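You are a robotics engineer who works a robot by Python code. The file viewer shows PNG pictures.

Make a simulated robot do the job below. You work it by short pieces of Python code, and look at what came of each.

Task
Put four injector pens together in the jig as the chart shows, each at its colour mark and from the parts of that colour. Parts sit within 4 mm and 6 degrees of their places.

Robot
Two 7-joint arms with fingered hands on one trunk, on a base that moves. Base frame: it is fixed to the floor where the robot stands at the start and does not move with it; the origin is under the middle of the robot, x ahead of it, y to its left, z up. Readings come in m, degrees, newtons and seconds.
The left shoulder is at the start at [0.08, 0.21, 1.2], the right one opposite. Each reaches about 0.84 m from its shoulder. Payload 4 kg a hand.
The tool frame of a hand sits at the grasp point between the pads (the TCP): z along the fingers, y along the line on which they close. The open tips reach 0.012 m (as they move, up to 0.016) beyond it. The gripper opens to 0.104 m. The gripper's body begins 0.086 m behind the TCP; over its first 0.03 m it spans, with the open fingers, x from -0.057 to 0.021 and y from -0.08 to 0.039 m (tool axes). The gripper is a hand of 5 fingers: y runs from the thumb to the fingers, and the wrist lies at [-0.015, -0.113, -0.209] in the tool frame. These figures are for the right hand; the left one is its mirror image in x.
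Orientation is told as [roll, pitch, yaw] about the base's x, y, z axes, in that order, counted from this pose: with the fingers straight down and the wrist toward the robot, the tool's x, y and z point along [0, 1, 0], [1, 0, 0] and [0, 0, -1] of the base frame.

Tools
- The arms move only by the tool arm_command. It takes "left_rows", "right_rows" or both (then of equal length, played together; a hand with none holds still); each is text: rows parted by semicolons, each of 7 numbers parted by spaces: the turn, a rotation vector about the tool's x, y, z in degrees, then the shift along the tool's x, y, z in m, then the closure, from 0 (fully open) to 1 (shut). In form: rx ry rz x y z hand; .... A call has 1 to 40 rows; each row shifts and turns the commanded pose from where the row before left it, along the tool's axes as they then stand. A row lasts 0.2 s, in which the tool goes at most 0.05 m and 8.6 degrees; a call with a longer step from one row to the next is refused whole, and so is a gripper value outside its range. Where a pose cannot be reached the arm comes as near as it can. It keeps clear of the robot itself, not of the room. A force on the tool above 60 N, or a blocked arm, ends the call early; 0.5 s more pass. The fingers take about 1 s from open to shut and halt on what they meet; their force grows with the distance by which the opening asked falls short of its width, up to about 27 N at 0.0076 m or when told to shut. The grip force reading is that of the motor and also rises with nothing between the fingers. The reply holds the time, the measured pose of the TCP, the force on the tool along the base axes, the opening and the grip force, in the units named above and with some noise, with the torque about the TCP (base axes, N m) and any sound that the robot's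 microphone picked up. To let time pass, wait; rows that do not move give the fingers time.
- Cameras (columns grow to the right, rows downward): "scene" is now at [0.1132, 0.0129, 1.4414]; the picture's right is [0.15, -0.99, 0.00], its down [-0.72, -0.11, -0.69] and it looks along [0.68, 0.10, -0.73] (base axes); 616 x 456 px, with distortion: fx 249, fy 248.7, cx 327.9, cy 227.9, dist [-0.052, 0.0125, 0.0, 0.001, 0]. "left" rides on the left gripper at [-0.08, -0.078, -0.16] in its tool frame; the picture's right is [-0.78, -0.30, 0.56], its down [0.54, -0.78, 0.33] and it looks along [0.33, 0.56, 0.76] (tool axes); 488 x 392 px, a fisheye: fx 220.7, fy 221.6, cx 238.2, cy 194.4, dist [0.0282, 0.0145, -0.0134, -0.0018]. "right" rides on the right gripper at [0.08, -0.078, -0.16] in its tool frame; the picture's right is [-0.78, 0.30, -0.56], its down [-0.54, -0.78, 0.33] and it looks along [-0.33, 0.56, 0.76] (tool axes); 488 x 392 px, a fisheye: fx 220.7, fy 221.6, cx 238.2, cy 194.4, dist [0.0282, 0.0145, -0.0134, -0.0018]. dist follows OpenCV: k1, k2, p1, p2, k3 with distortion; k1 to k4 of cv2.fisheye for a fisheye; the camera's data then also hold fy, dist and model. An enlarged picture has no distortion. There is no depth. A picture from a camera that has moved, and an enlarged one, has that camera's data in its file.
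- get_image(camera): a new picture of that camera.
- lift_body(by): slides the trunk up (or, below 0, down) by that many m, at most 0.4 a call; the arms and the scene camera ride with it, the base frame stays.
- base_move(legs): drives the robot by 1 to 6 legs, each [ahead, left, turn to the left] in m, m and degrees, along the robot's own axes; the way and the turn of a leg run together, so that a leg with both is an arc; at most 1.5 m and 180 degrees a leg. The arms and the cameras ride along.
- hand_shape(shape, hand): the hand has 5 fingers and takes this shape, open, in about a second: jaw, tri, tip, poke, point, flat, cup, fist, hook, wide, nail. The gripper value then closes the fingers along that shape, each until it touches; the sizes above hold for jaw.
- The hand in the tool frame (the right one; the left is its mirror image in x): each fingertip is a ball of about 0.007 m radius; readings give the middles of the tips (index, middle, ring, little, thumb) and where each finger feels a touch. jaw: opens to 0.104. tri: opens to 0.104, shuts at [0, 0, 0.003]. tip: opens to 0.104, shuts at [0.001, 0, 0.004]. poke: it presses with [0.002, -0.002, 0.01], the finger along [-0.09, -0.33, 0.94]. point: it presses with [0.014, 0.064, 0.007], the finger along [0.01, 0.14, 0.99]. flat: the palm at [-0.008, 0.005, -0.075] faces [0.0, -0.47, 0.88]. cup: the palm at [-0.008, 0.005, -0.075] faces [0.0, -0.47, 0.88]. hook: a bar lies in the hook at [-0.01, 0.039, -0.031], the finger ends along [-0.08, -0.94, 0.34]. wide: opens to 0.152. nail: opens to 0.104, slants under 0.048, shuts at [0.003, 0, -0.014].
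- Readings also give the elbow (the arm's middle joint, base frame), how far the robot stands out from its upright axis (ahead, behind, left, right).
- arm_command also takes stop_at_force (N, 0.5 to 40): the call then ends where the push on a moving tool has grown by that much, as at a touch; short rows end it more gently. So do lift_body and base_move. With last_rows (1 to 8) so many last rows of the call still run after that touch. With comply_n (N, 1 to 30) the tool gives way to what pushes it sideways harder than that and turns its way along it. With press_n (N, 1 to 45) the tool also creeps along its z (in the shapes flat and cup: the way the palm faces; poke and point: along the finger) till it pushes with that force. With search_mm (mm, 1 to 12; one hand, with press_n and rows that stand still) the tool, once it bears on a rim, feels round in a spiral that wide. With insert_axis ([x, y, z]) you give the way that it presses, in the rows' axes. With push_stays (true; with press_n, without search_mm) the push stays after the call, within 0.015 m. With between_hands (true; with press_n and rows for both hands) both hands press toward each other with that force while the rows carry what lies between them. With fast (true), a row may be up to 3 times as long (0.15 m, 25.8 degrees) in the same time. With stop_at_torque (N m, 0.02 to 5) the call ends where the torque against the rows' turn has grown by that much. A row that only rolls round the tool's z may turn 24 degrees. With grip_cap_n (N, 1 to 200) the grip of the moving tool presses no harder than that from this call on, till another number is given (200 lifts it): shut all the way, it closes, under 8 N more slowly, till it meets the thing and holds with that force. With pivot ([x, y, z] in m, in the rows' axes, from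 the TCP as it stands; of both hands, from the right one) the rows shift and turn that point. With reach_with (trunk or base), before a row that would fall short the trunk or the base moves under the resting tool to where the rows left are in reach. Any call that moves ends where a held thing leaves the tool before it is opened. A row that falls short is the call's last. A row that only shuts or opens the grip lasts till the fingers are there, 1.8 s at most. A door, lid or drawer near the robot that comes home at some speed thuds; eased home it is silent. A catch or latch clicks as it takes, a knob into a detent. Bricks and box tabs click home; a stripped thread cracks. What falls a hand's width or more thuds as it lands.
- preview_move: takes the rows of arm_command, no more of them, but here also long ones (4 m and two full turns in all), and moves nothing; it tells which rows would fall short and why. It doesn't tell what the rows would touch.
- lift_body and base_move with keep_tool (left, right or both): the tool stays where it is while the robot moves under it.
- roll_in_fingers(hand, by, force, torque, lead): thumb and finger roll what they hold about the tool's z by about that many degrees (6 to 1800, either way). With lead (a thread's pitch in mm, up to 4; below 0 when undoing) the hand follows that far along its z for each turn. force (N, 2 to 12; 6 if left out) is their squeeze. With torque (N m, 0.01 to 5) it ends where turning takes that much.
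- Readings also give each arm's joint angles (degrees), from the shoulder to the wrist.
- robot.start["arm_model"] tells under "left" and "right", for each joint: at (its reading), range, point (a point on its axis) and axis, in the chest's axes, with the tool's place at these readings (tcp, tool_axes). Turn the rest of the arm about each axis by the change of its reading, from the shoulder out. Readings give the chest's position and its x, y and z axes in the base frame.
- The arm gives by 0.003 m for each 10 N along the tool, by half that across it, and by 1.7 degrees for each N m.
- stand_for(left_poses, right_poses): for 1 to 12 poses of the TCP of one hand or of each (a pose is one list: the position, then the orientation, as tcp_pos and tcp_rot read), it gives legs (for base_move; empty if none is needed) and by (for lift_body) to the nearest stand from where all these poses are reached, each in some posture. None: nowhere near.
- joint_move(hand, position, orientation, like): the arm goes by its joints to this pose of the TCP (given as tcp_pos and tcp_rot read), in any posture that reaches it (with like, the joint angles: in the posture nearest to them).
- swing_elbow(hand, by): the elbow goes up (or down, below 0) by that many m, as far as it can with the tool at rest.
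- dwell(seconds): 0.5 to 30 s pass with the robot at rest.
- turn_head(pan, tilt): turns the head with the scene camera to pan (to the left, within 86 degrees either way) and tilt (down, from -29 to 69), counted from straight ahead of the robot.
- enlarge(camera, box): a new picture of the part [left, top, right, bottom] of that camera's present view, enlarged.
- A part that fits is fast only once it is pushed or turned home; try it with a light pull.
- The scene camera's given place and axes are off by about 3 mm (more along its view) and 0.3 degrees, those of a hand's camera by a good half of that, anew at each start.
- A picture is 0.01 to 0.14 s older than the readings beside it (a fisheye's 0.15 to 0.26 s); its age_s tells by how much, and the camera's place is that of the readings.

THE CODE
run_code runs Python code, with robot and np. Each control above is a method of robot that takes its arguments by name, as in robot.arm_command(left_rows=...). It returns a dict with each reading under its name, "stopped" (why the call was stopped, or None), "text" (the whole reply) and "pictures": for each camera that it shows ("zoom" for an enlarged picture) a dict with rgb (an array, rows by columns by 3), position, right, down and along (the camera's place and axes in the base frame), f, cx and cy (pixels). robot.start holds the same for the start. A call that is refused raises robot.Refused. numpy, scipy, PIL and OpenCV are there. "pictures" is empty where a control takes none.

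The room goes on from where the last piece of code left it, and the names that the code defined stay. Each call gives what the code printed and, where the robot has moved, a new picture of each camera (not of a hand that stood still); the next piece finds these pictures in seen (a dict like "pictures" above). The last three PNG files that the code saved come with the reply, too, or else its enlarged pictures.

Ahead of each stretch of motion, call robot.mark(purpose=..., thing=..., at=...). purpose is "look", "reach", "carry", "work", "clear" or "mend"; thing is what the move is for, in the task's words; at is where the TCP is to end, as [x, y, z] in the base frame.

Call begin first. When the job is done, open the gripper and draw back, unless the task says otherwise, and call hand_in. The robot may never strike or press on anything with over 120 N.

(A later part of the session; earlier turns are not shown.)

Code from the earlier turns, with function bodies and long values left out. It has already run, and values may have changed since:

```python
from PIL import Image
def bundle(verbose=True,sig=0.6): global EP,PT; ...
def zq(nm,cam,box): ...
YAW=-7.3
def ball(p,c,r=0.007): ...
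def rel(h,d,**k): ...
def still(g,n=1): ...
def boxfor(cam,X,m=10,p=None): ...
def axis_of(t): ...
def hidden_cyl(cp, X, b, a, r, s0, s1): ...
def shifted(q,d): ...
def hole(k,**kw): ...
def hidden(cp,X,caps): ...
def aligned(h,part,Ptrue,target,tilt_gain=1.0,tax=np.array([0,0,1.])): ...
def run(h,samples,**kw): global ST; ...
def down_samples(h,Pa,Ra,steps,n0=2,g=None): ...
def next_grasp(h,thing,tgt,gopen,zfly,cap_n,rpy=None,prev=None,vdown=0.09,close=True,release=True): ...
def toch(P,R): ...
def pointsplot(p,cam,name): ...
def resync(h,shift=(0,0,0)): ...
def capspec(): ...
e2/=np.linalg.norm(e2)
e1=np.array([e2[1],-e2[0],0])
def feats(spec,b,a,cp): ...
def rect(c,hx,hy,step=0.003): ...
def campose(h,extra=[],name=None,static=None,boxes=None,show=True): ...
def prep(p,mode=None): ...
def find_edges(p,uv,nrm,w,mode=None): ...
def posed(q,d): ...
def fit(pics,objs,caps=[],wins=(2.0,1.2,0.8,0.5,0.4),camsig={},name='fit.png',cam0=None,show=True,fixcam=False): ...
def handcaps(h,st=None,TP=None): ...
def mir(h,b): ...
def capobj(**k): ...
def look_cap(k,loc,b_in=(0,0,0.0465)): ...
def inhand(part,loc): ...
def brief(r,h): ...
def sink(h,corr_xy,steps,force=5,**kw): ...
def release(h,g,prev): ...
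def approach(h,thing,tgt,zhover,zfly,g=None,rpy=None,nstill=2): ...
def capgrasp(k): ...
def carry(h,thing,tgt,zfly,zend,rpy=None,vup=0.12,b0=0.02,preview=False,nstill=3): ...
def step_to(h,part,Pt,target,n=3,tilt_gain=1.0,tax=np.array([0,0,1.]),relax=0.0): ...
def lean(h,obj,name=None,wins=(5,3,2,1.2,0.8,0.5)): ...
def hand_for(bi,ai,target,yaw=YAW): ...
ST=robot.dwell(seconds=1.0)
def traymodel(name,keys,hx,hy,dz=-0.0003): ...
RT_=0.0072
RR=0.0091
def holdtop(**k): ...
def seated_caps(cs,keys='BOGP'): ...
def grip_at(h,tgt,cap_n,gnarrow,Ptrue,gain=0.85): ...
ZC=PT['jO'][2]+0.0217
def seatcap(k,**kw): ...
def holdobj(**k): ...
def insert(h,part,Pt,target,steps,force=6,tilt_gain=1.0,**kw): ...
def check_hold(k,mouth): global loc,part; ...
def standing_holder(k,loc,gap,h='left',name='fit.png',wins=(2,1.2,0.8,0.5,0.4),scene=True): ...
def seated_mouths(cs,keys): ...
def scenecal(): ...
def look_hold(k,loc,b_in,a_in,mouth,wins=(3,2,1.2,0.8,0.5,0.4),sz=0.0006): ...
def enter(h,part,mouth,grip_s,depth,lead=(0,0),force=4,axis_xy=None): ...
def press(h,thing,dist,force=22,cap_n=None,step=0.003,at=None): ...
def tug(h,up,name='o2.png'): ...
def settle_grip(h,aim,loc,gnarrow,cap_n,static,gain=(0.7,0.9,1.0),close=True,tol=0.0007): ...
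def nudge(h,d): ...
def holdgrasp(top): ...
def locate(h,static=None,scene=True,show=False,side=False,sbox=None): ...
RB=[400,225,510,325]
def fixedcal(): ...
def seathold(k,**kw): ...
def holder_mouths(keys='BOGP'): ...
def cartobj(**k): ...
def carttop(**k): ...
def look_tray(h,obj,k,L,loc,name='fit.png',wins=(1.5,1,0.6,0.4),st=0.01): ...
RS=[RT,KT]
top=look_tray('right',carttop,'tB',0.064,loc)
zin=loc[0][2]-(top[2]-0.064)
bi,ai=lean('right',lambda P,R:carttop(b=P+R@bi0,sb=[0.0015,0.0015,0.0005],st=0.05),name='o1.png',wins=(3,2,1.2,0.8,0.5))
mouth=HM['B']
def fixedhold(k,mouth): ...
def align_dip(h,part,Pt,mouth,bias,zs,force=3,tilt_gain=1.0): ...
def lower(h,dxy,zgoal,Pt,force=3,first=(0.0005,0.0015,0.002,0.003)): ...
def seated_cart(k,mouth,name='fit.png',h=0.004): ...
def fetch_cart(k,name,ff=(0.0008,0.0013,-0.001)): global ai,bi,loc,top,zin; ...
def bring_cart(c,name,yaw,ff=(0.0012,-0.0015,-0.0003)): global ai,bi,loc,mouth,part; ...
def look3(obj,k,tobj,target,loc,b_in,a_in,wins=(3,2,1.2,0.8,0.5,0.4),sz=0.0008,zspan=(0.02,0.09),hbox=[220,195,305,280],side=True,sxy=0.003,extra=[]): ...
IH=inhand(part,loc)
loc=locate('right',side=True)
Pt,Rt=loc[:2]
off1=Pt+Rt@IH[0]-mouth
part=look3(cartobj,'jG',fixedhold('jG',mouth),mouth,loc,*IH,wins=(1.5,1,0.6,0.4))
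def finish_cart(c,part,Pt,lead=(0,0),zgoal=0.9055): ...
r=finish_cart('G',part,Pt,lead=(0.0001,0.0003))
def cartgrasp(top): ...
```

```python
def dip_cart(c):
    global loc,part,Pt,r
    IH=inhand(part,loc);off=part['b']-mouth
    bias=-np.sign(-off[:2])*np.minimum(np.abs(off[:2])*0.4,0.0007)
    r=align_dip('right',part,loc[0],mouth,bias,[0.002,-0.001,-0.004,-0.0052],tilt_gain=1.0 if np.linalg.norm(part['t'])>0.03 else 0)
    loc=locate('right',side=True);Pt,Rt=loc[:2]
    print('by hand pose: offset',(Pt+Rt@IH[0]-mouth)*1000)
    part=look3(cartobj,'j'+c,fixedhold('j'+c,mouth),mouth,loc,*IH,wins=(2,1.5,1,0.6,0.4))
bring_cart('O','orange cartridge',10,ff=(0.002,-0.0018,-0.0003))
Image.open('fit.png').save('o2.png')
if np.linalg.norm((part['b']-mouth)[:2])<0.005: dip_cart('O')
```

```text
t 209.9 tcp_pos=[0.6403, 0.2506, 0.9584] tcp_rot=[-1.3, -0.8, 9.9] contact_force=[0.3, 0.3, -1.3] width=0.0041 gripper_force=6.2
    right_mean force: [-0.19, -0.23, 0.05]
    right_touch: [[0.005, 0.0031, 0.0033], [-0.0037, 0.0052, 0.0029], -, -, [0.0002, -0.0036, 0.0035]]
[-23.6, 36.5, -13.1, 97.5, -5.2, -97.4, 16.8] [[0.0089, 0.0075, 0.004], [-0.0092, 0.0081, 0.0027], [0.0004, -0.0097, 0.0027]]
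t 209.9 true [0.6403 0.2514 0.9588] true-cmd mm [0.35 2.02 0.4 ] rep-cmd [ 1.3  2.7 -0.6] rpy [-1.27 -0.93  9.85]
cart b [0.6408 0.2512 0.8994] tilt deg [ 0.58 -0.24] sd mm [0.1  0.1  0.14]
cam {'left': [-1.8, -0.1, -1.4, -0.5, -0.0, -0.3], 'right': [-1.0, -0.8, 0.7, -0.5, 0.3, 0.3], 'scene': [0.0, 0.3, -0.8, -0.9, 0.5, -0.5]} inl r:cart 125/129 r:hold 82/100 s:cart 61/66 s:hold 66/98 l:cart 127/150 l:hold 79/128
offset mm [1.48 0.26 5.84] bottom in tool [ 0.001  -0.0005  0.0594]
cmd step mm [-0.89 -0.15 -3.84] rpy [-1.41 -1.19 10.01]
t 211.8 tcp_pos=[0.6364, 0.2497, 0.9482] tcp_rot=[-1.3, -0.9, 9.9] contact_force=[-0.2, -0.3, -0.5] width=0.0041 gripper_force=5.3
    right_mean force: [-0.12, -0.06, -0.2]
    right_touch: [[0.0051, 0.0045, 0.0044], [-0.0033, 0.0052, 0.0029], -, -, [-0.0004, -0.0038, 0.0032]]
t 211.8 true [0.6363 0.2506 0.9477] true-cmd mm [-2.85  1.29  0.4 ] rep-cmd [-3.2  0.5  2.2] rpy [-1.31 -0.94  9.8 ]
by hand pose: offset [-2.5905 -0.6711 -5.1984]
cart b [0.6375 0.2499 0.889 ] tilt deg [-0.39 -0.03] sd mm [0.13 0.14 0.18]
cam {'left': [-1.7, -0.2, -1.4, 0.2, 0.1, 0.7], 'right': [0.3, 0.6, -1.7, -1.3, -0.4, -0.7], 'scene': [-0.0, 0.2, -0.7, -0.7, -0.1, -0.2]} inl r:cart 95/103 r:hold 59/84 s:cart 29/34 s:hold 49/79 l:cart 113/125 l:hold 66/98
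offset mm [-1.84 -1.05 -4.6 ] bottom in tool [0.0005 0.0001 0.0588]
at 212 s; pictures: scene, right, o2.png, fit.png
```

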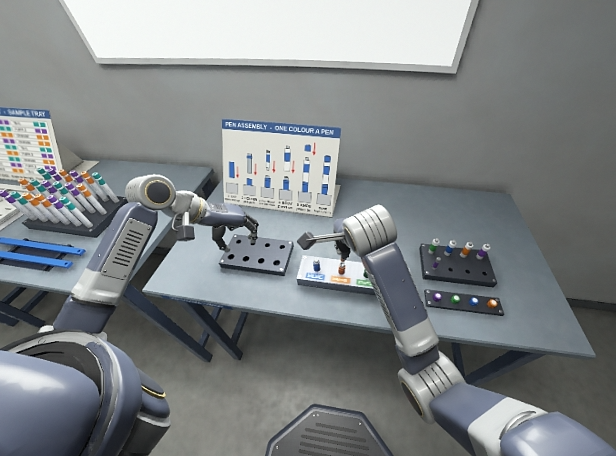

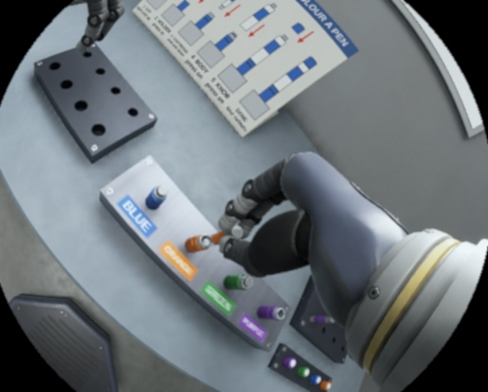

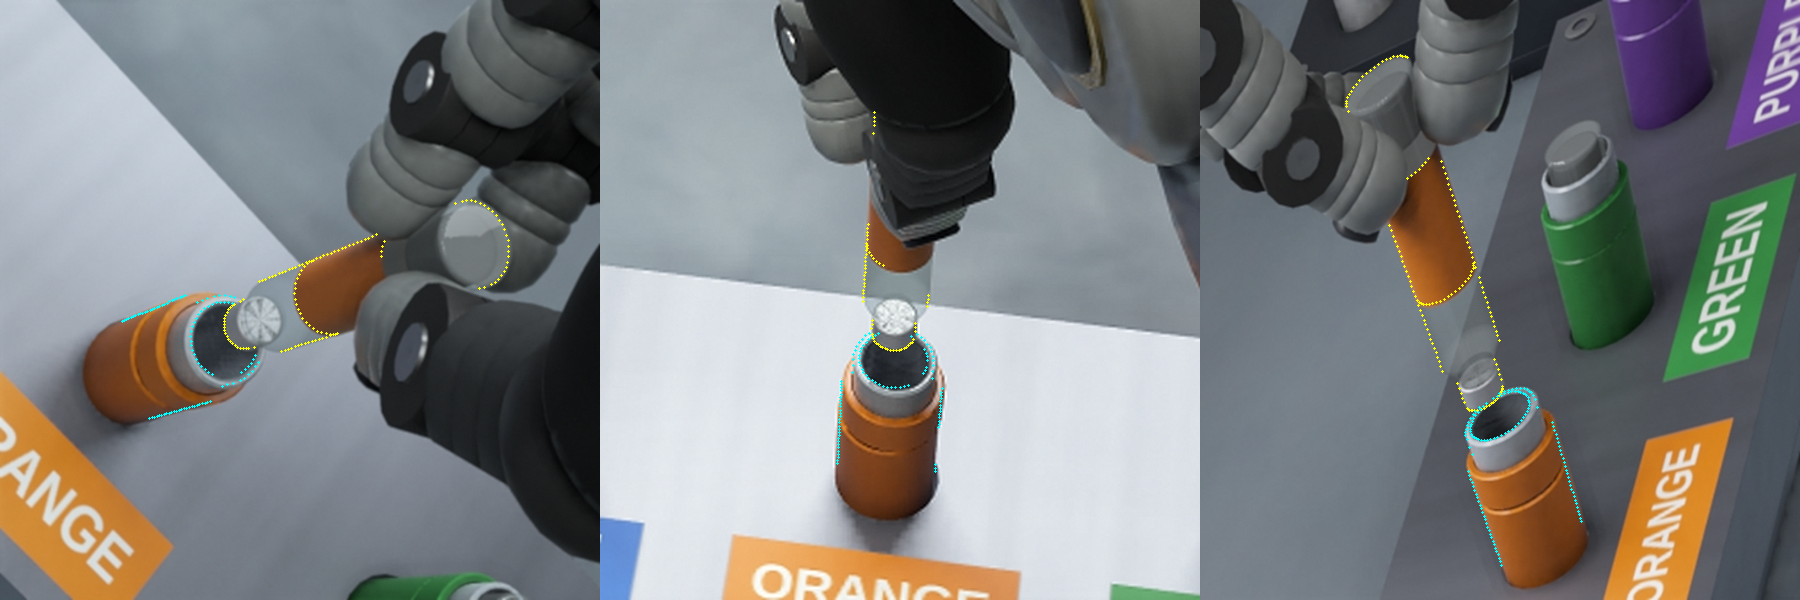

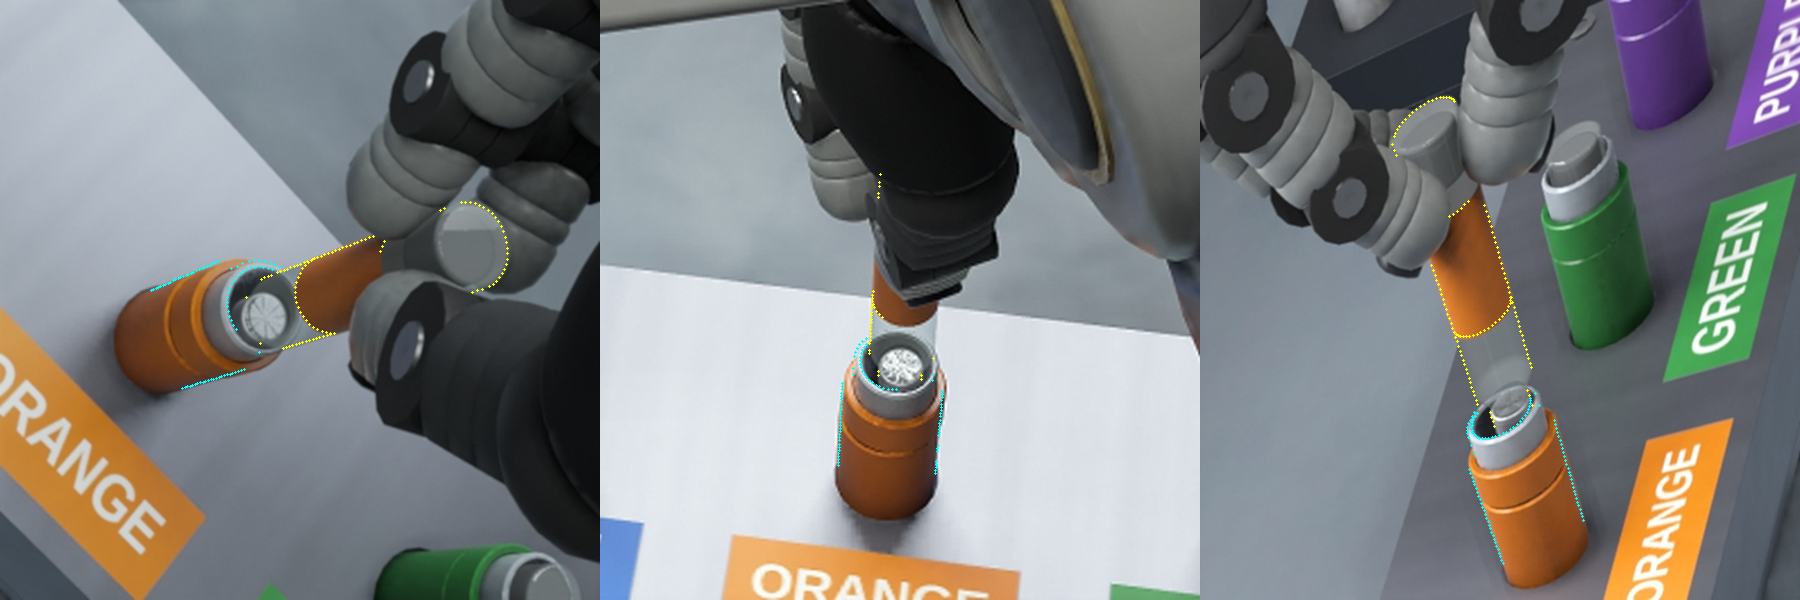

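```python
r=finish_cart('O',part,Pt,lead=(-0.0008,-0.0002),zgoal=0.9045)
if ST['right_tcp_pos'][2]<0.91:
    release('right',0.76,'orange cartridge');seated_cart('jO',mouth)
```

```text
lateral [1.1  0.85 0.  ] then [2.37 1.24 0.  ]
t 214.5 tcp_pos=[0.6388, 0.2504, 0.9048] tcp_rot=[-1.4, -0.8, 9.9] contact_force=[0.9, 0.0, 0.0] width=0.0041 gripper_force=6.0
    right_touch: [[0.0041, 0.0045, 0.0041], [-0.0041, 0.0042, 0.0028], -, -, [0.0, -0.0039, 0.0038]]
t 216.0 tcp_pos=[0.6389, 0.2504, 0.905] tcp_rot=[-1.3, -0.8, 9.9] contact_force=[1.0, -0.1, -0.3] width=0.0247 gripper_force=0.0
    right_mean force: [0.03, -0.1, 0.04]
cam {'left': [-2.0, -0.1, -0.9, -0.2, -0.3, 0.3], 'scene': [-0.7, -0.0, 0.3, -0.3, 0.1, 0.3]} inl s:jig 164/265 l:jig 190/214 l:jig 143/162
at 216 s; pictures: scene, right, o1.png, fit.png
```

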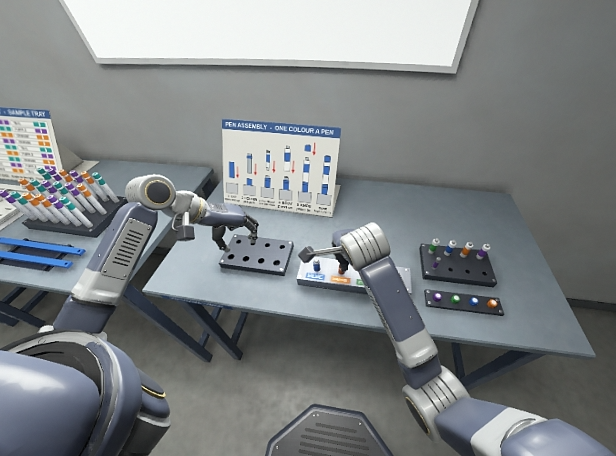

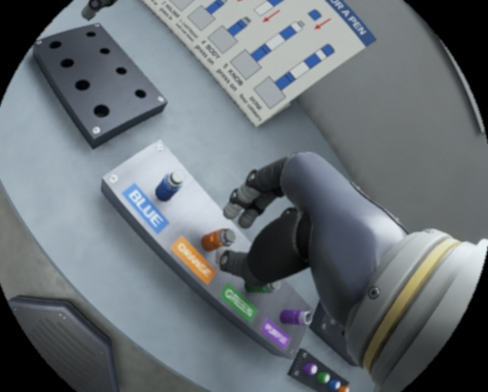

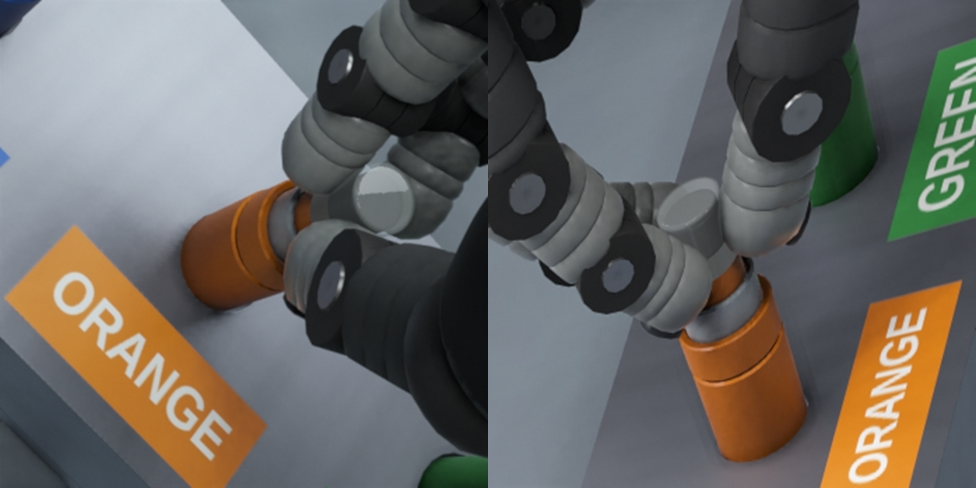

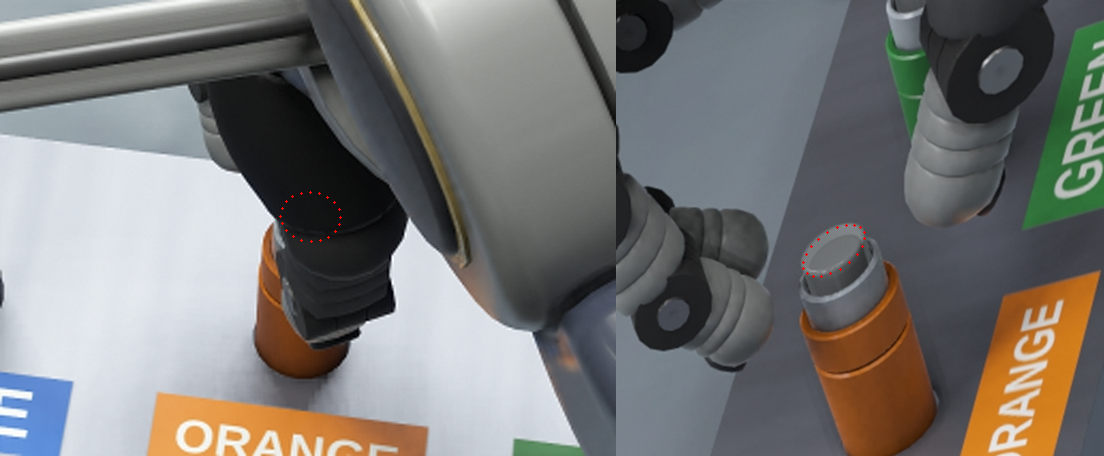

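```python
fetch_cart('tP','purple cartridge',ff=(0.0008,-0.0003,-0.001))
```

```text
t 218.8 tcp_pos=[0.6634, -0.0172, 0.9136] tcp_rot=[0.1, 0.3, -7.0] contact_force=[0.5, -0.4, -0.5] width=0.0238 gripper_force=0.1
    right_mean force: [-0.17, 0.11, -0.17]
t 218.8 true [ 0.6631 -0.0165  0.9146] true-cmd mm [-1.9   0.8   2.62] rep-cmd [-0.5  1.3  1.7] rpy [ 0.15  0.21 -7.04]
cart b [ 0.6654 -0.0172  0.826 ] tilt deg [ 0.34 -0.24] sd mm [0.21 0.2  0.25]
 inl r:cart 110/130 s:cart 108/112
top minus map mm [ 0.3275 -0.1742  1.0149]
hand minus aim [-1.4267  0.679  27.5983]
t 220.5 true [ 0.6633 -0.0168  0.8853] true-cmd mm [-2.54  0.87  0.92] rep-cmd [-1.9  1.9 -0.1] rpy [ 0.06  0.17 -7.07]
left to go mm [ 1.21 -0.34  1.7 ]
t 222.6 tcp_pos=[0.6652, -0.0181, 0.8882] tcp_rot=[0.1, 0.3, -7.0] contact_force=[-0.3, 0.3, 0.3] width=0.0025 gripper_force=7.8
    right_mean force: [-0.16, 0.13, -0.12]
    right_touch: [[0.0041, 0.0046, 0.0039], [-0.0049, 0.0068, 0.0035], -, -, [-0.0008, -0.0028, 0.0024]]
tips [[0.0089, 0.0071, 0.0037], [-0.0091, 0.01, 0.0044], [0.0002, -0.0087, 0.0031]]
t 222.6 true [ 0.6645 -0.0166  0.8875] true-cmd mm [-2.16  1.12  1.9 ] rep-cmd [-1.1  1.4  0.6] rpy [ 0.08  0.25 -7.06]
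bottom below TCP 0.061468437371544504
cart b [ 0.6661 -0.0175  0.8247] tilt deg [ 1.22 -0.61] sd mm [0.31 0.28 0.3 ]
 inl r:cart 59/66
bottom in tool [-0.0012  0.001   0.0615] axis in tool [-0.3562  1.0086]
at 223 s; pictures: scene, right, fit.png, o1.png
```

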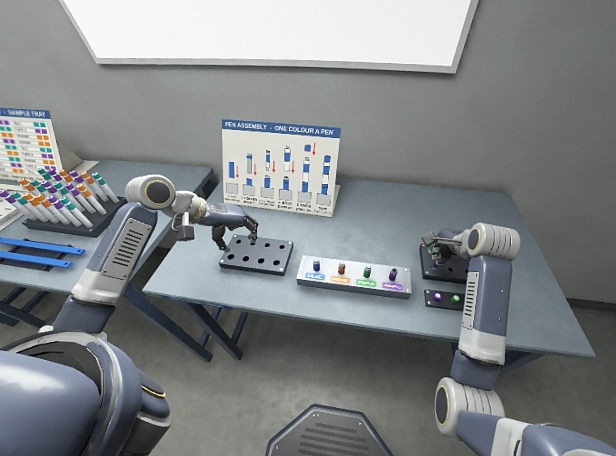

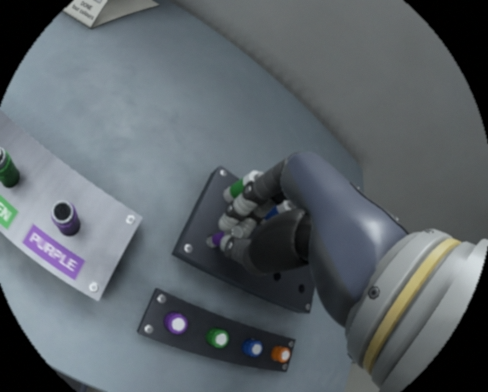

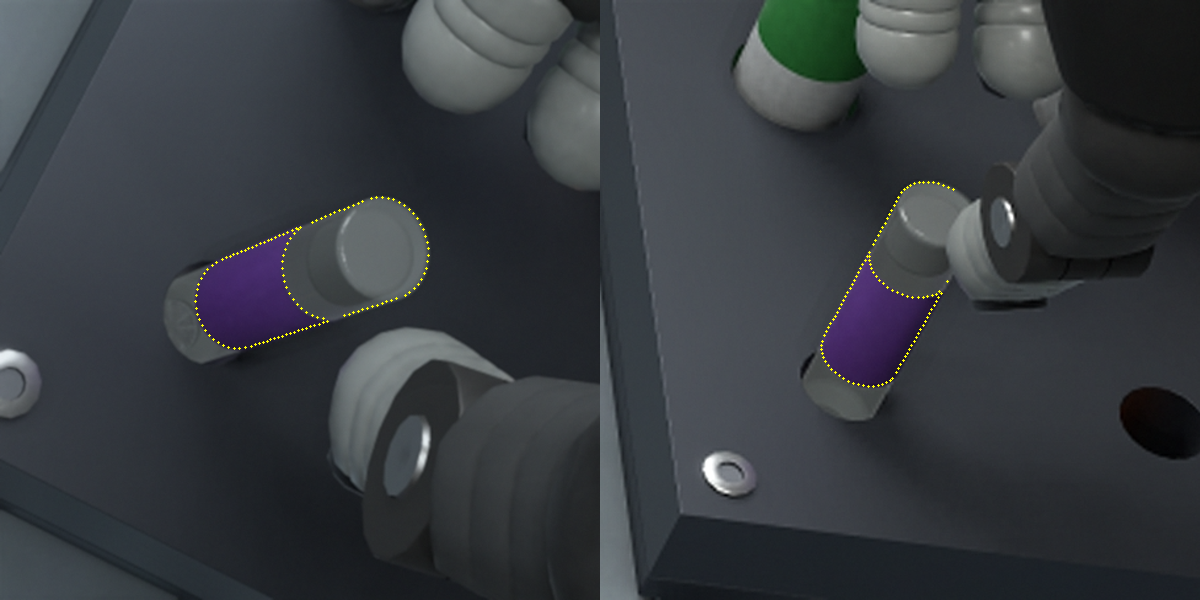

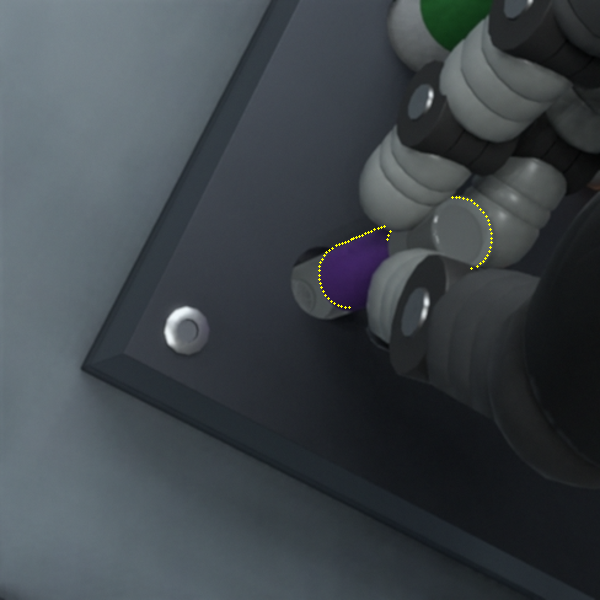

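```python
bring_cart('P','purple cartridge',YAW,ff=(0.002,-0.0015,-0.0003))
Image.open('fit.png').save('o2.png')
if np.linalg.norm((part['b']-mouth)[:2])<0.005: dip_cart('P')
```

```text
t 225.2 tcp_pos=[0.6233, 0.1124, 0.9597] tcp_rot=[-0.6, -1.5, -7.2] contact_force=[-0.4, 0.0, 0.3] width=0.0024 gripper_force=7.9
    right_mean force: [0.09, 0.07, -0.23]
    right_touch: [[0.0039, 0.0049, 0.0041], [-0.0049, 0.0076, 0.0046], -, -, [-0.0006, -0.0034, 0.0032]]
[-11.7, 28.4, -7.2, 110.5, -9.0, -101.8, 14.2] [[0.0082, 0.007, 0.0041], [-0.0091, 0.01, 0.0044], [0.0002, -0.0087, 0.0031]]
t 225.2 true [0.6231 0.1141 0.9605] true-cmd mm [0.63 1.5  1.19] rep-cmd [1.7 0.8 0.6] rpy [-0.44 -1.55 -7.17]
cart b [0.6243 0.1105 0.8992] tilt deg [0.51 1.53] sd mm [0.09 0.1  0.14]
cam {'left': [-1.9, -0.2, -1.4, -0.8, -0.6, 0.5], 'right': [-1.3, 0.3, 0.2, -0.6, -0.3, 0.9], 'scene': [-0.8, -0.0, 0.3, -0.5, 0.1, 0.3]} inl r:cart 109/119 r:hold 101/112 s:cart 63/70 s:hold 107/121 l:cart 84/131 l:hold 83/128
offset mm [ 2.1  -1.83  6.02] bottom in tool [-0.0029 -0.      0.0613]
cmd step mm [-1.4   1.13 -4.02] rpy [-0.53 -1.87 -7.29]
t 227.1 tcp_pos=[0.6195, 0.114, 0.9493] tcp_rot=[-0.6, -1.5, -7.2] contact_force=[0.1, 0.6, 0.0] width=0.0024 gripper_force=8.4
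    right_mean force: [-0.01, 0.04, -0.34]
    right_touch: [[0.0037, 0.0049, 0.003], [-0.0052, 0.007, 0.0039], -, -, [-0.0001, -0.0029, 0.0029]]
t 227.1 true [0.6193 0.1156 0.9505] true-cmd mm [-1.83  1.89  2.45] rep-cmd [-0.7  1.4  1.6] rpy [-0.61 -1.58 -7.2 ]
by hand pose: offset [-1.7515 -0.5    -3.927 ]
cart b [0.6204 0.1119 0.8886] tilt deg [0.92 0.99] sd mm [0.13 0.14 0.14]
cam {'left': [-1.9, -0.2, -1.4, -0.7, -0.3, 0.8], 'right': [-1.4, 0.1, 0.6, -0.2, -1.0, -0.3], 'scene': [-0.8, -0.1, 0.3, -0.4, 0.1, 0.1]} inl r:cart 89/94 r:hold 80/87 s:cart 39/41 s:hold 83/88 l:cart 91/114 l:hold 59/101
offset mm [-1.84 -0.45 -4.57] bottom in tool [-0.0029 -0.0001  0.062 ]
at 227 s; pictures: scene, right, o2.png, fit.png
```

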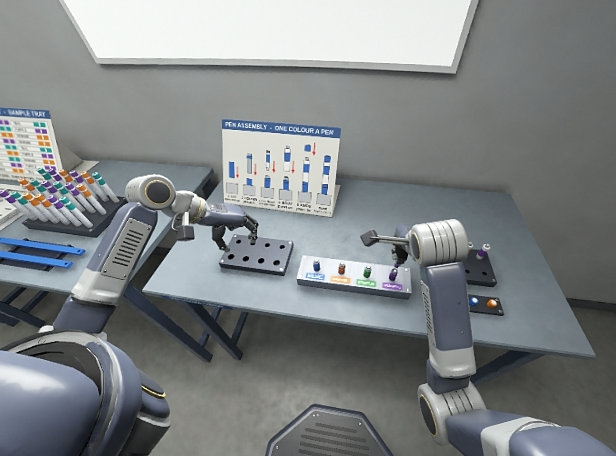

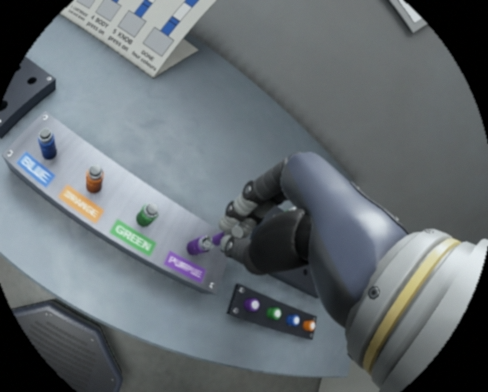

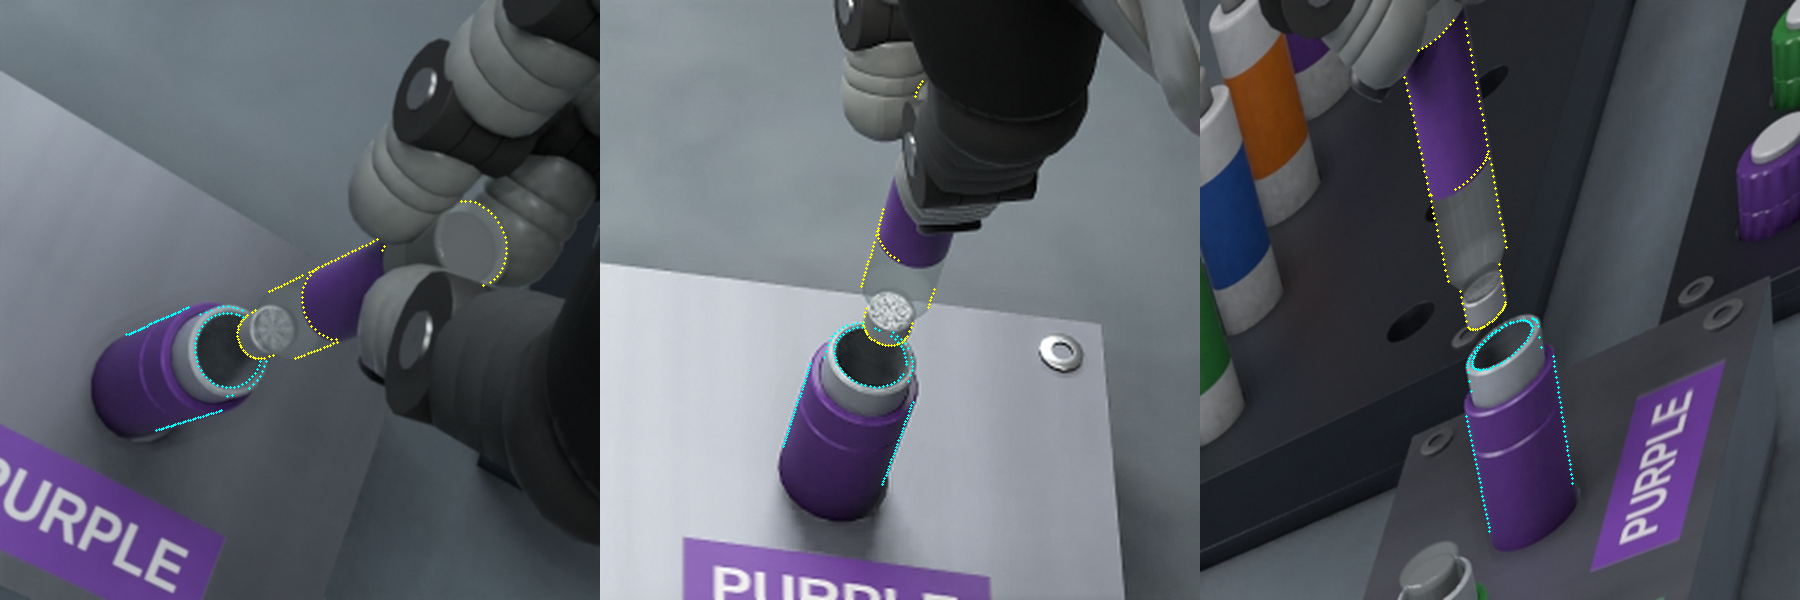

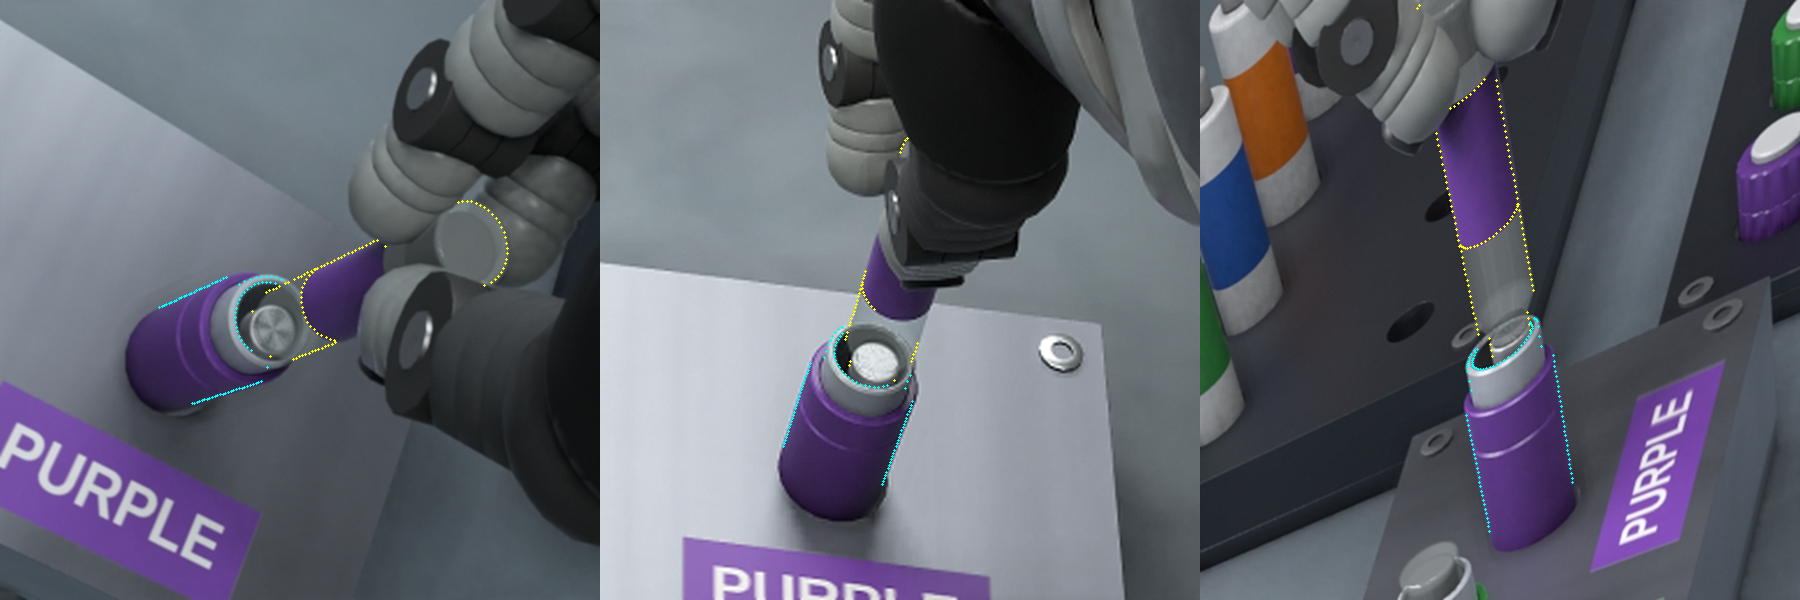

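```python
r=finish_cart('P',part,Pt,lead=(-0.0005,0.0),zgoal=0.906)
if ST['right_tcp_pos'][2]<0.91:
    release('right',0.72,'purple cartridge');seated_cart('jP',mouth)
```

```text
lateral [1.21 0.31 0.  ] then [ 0.7  -0.52  0.  ]
t 230.0 tcp_pos=[0.6181, 0.1141, 0.9051] tcp_rot=[-0.5, -1.6, -7.2] contact_force=[-0.7, 0.2, 0.0] width=0.0017 gripper_force=8.3
    right_touch: [[0.0049, 0.0046, 0.0043], [-0.0048, 0.0056, 0.0035], -, -, [-0.0007, -0.0029, 0.0025]]
t 231.7 tcp_pos=[0.618, 0.1145, 0.9049] tcp_rot=[-0.6, -1.4, -7.2] contact_force=[-0.2, 0.0, 0.2] width=0.0277 gripper_force=0.0
    right_mean force: [0.02, 0.01, -0.1]
cam {'left': [-2.1, -0.1, -1.0, -0.3, -0.9, 0.4], 'scene': [-0.9, -0.1, 0.5, -0.2, -0.1, 0.2]} inl s:jig 245/363 l:jig 194/227 l:jig 150/168
at 232 s; pictures: scene, right, o1.png, fit.png
```

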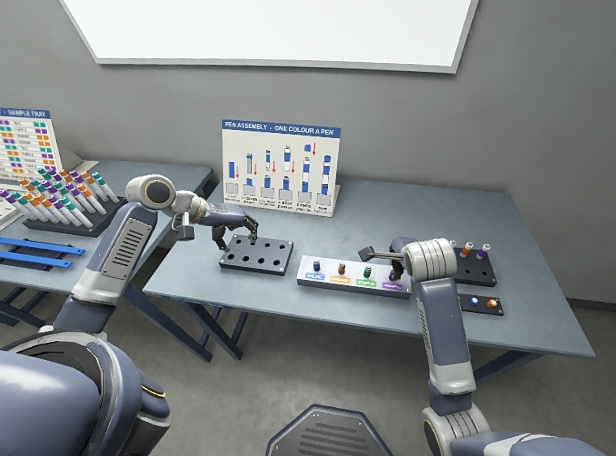

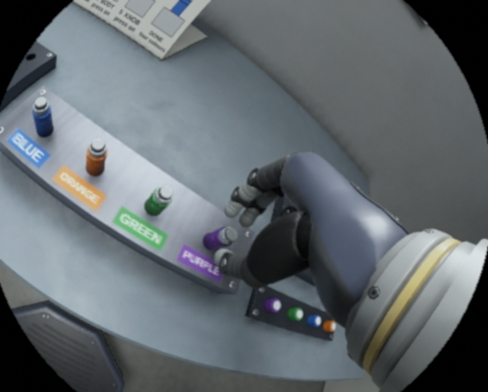

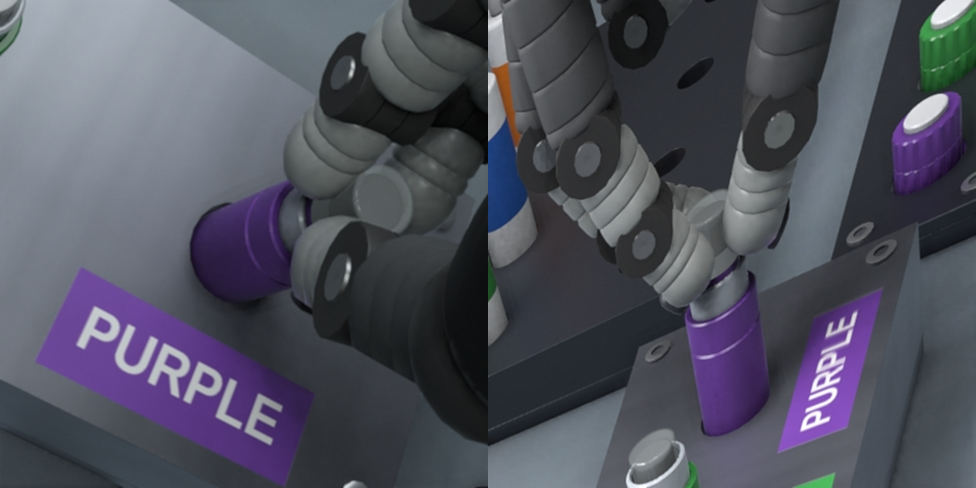

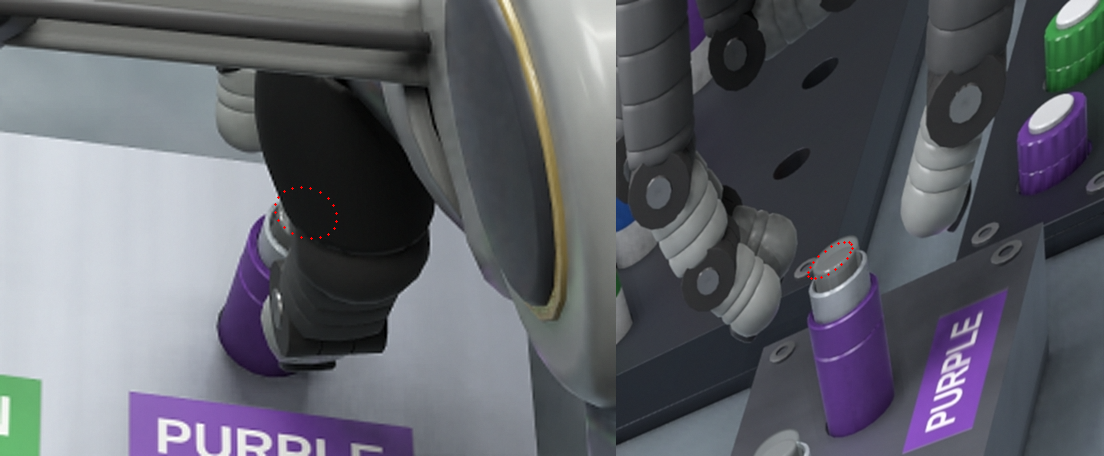

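```python
RBd=0.0091
def bodyobj(**k): return dict(dict(name='body',spec=[('sil',RBd,0.031,0.055),('arc',RBd,0.0302,-80,80),('arc',RBd,0.056,-80,80),('arc',0.0048,0.0755,95,265),('sil',RBd,0.057,0.067),('sil',RBd,0.002,0.029),('arc',RBd-0.0001,0.0003,-80,80)],modes=[1,1,1,0,0,0,0],solid=[(RBd,0,0.068),(0.0049,0.068,0.076)]),**k)
def bodytop(**k):
    o=bodyobj(**k);o['spec']=o['spec'][:5];o['modes']=o['modes'][:5];return o
def bodygrasp(top): return top-e1*0.0003+[0,0,-0.0135]
def fetch_body(k,name,zfly,ff=(0.0012,-0.0005,-0.0015)):
    global loc,top,bi,ai,zin
    approach('right',name,bodygrasp(PT[k]+[0,0,0.001])+ff,0.92,zfly,g=0.70,nstill=3)
    loc=locate('right',static=RS,sbox=RB)
    top=look_tray('right',bodytop,k,0.076,loc,wins=(2,1.5,1,0.6,0.4));print('hand minus aim',(loc[0]-bodygrasp(top))*1000)
    loc=settle_grip('right',bodygrasp(top),loc,0.79,12,RS,gain=(0.6,0.7,1.0))
    loc=locate('right',static=RS,scene=False);zin=loc[0][2]-(top[2]-0.076);print('bottom below TCP',zin)
    bi,ai=lean('right',lambda P,R:bodytop(b=top-[0,0,0.076]+P-loc[0],sb=[0.0006,0.0006,0.0003],st=0.1),name='o1.png',wins=(3,2,1.2,0.8,0.5))
fetch_body('bB','blue body',0.935)
def seathold(k,**kw):
    return dict(dict(name='hold',spec=[('sil',RR,0.027,0.054),('sil',RT_,0.0565,0.061),('arc',RT_,0.0552,-70,70),('arc',RR,0.0546,-70,70)],modes=[1,0,1,0],solid=[(RR,0.02,0.054),(RT_,0,0.061)],b=np.array([PT[k][0],PT[k][1],ZC-0.0468]),sb=[0.0004,0.0004,0.0003],st=0.008,col='cyan'),**kw)
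HM=holder_mouths()
```

```text
t 234.2 tcp_pos=[0.7172, -0.0721, 0.9218] tcp_rot=[-0.2, 0.0, -7.4] contact_force=[0.2, 0.1, -0.3] width=0.0296 gripper_force=0.0
    right_mean force: [0.21, 0.1, -0.1]
t 234.2 true [ 0.7171 -0.0724  0.9226] true-cmd mm [-2.99  0.38  2.65] rep-cmd [-1.9  2.2  2.3] rpy [ 0.03  0.23 -7.47]
body b [ 0.7195 -0.0731  0.8251] tilt deg [ 0.2  -0.03] sd mm [0.24 0.23 0.25]
 inl r:body 85/105 s:body 114/121
top minus map mm [ 0.6466 -0.892   0.9018]
hand minus aim [-2.4375  0.77   35.0495]
t 235.6 true [ 0.7196 -0.0723  0.887 ] true-cmd mm [-1.96  0.97  2.08] rep-cmd [-1.7  1.2  1.7] rpy [-0.04  0.22 -7.54]
left to go mm [-0.06 -0.82  0.57]
t 237.4 tcp_pos=[0.7196, -0.0739, 0.8859] tcp_rot=[-0.2, 0.0, -7.4] contact_force=[0.1, 0.7, -0.2] width=0.0095 gripper_force=9.2
    right_mean force: [0.09, 0.23, 0.09]
    right_touch: [[0.0075, 0.0078, 0.0038], [-0.006, 0.0082, 0.0041], -, -, [0.0001, -0.007, 0.003]]
tips [[0.0089, 0.0123, 0.0035], [-0.0094, 0.0116, 0.0041], [-0.0001, -0.0144, 0.0025]]
t 237.4 true [ 0.7197 -0.0729  0.8869] true-cmd mm [-1.87  0.97  1.92] rep-cmd [-0.8  1.8  2.5] rpy [-0.07  0.14 -7.53]
bottom below TCP 0.06176780405709004
body b [ 0.721  -0.0723  0.8258] tilt deg [ 0.79 -0.05] sd mm [0.3  0.31 0.29]
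 inl r:body 73/84
bottom in tool [-0.0001  0.0004  0.0617] axis in tool [-0.0375  0.7611]
cam {'left': [-2.1, -0.2, -0.9, -0.1, -0.8, 0.5], 'scene': [-0.8, -0.1, 0.5, -0.3, -0.2, 0.3]} inl s:jig 259/372 l:jig 202/225 l:jig 149/168
B mouth from hole mm [-0.39  0.06 36.78]
O mouth from hole mm [ 0.17 -0.42 37.28]
G mouth from hole mm [-0.32 -0.62 36.83]
P mouth from hole mm [-0.63 -0.22 36.87]
at 237 s; pictures: scene, right, fit.png, o1.png, tmp.png
```

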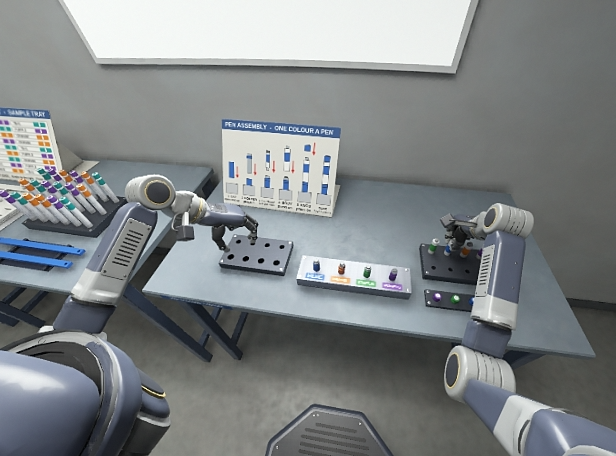

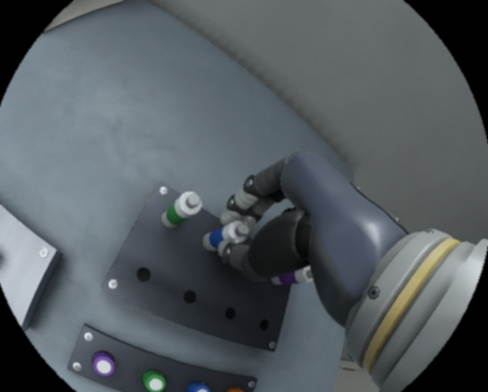

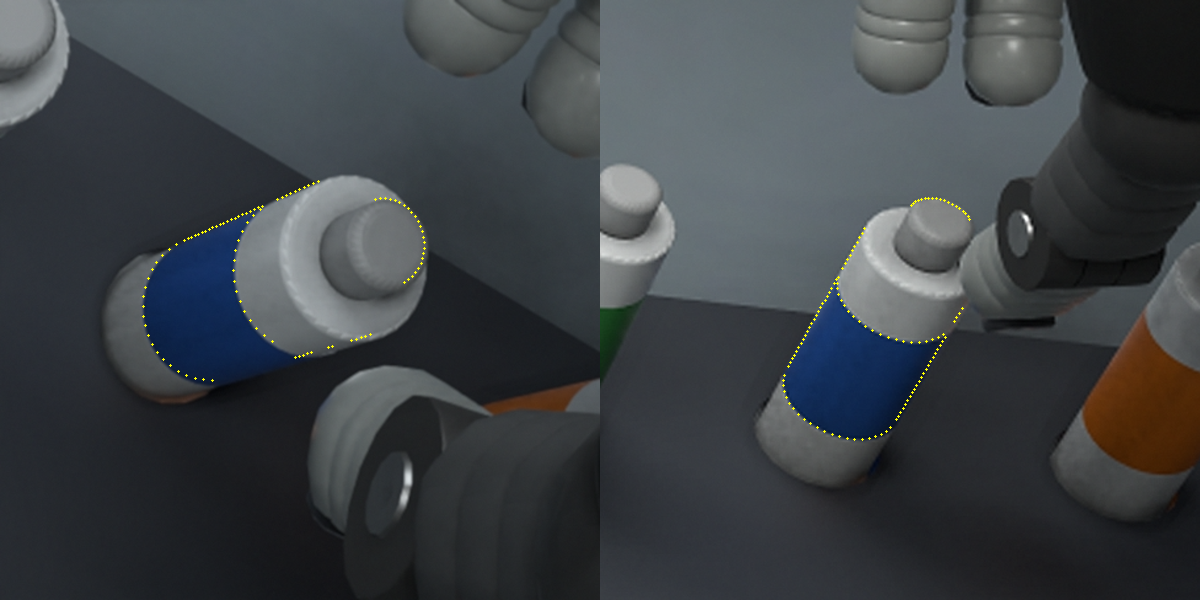

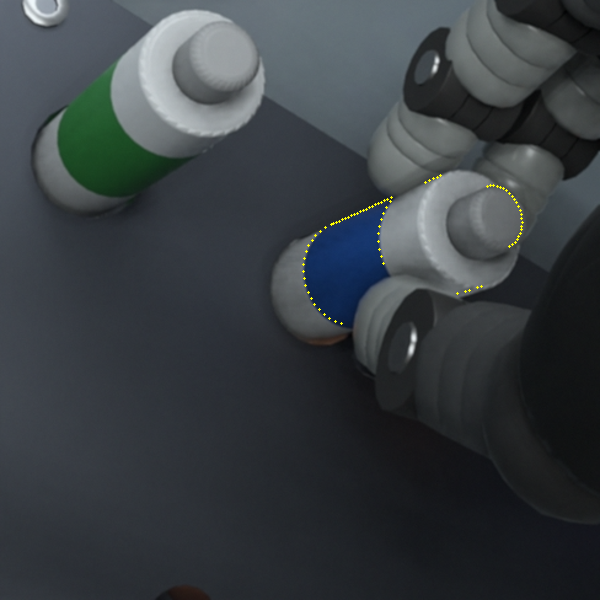

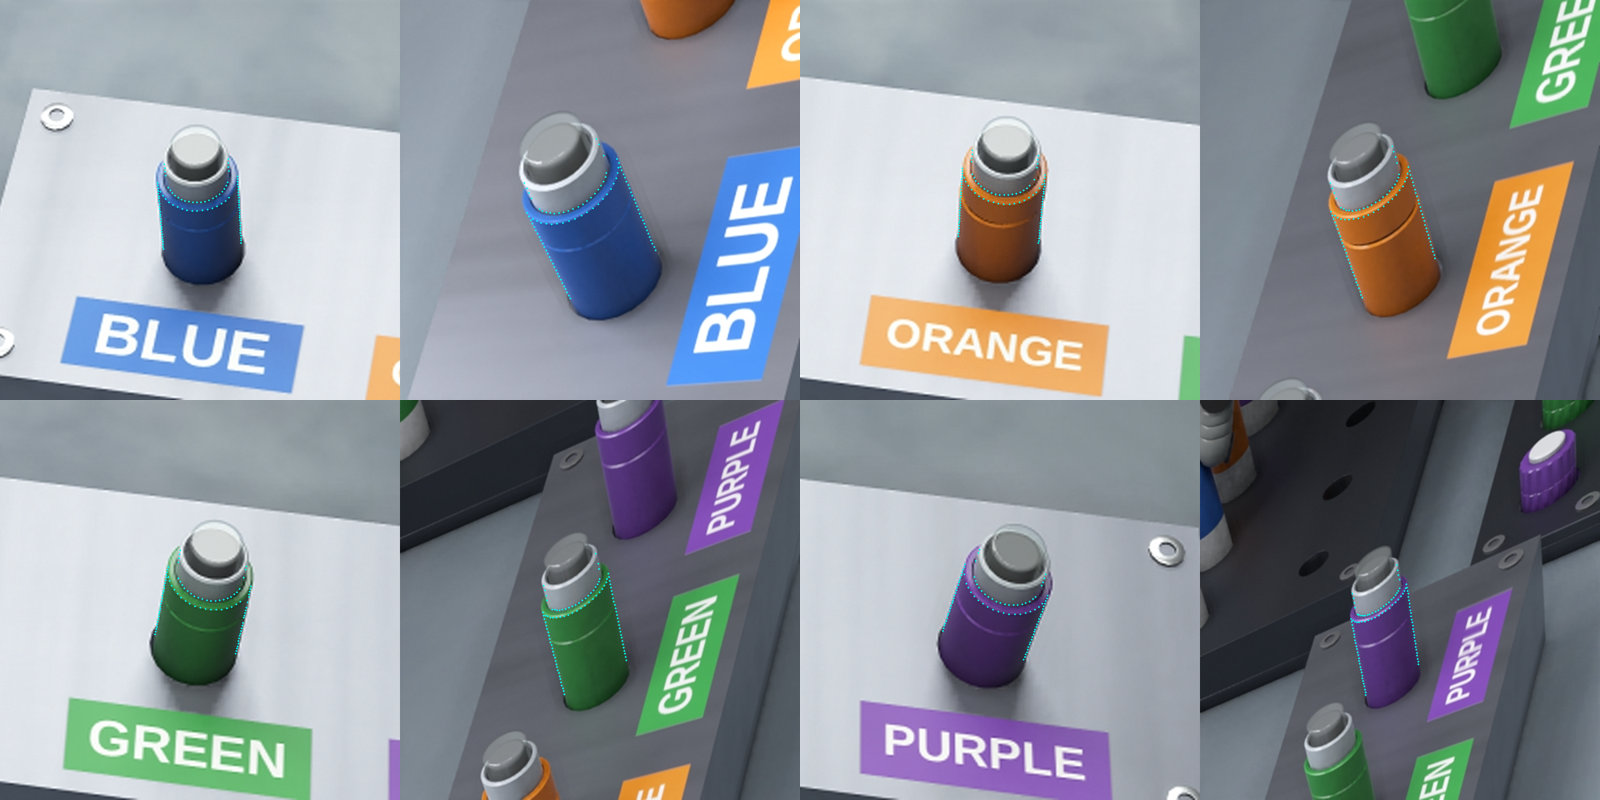

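```python
def bring_body(c,name,yaw,ff=(0.001,-0.002,-0.0008)):
    global loc,part,mouth,bi,ai
    mouth=HM[c];bi=bi+[0,-0.0008,0];bi[2]=zin;ai=ai+[0,0.01,0];ai/=np.linalg.norm(ai)
    tg,rpy=hand_for(bi,ai,mouth+[0,0,0.008]+ff,yaw=yaw)
    carry('right',name,tg,0.982,0.948,rpy=rpy);print(ST['right_joint angles'],np.array(ST['right_fingertips'])[[0,1,4]].tolist())
    loc=locate('right',side=True);part=look3(bodyobj,'j'+c,fixedhold('j'+c,mouth),mouth,loc,bi,ai,zspan=(0.015,0.10),hbox=[212,190,307,285])
bring_body('B','blue body',20)
```

```text
t 241.5 tcp_pos=[0.6478, 0.3177, 0.9629] tcp_rot=[0.0, -1.2, 20.2] contact_force=[-0.6, -1.6, -0.3] width=0.0088 gripper_force=11.6
    right_mean force: [-0.18, 0.31, -0.04]
    right_touch: [[0.0067, 0.0079, 0.0039], [-0.0057, 0.0082, 0.0052], -, -, [0.0009, -0.0084, 0.0024]]
[-28.4, 41.4, -13.9, 89.7, 0.2, -92.8, 14.6] [[0.0089, 0.0123, 0.0035], [-0.0078, 0.0114, 0.0044], [0.0001, -0.0128, 0.0027]]
t 241.5 true [0.6461 0.3197 0.9628] true-cmd mm [-2.    1.1   0.78] rep-cmd [-1.8  1.8  0.6] rpy [-0.01 -1.2  20.17]
body b [0.6461 0.3216 0.9029] tilt deg [-0.16 -1.56] sd mm [0.11 0.09 0.15]
cam {'left': [-1.6, 0.3, -0.5, -1.9, 0.6, 0.6], 'right': [-0.1, -0.9, -0.3, 0.2, -0.9, -1.3], 'scene': [-0.7, -0.1, 0.3, -0.3, -0.1, 0.5]} inl r:body 141/155 r:hold 69/89 s:body 105/110 s:hold 61/95 l:body 128/156 l:hold 83/100
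offset mm [-1.95  0.82  9.81] bottom in tool [ 0.0018 -0.0005  0.0599]
at 241 s; pictures: scene, right, fit.png
```

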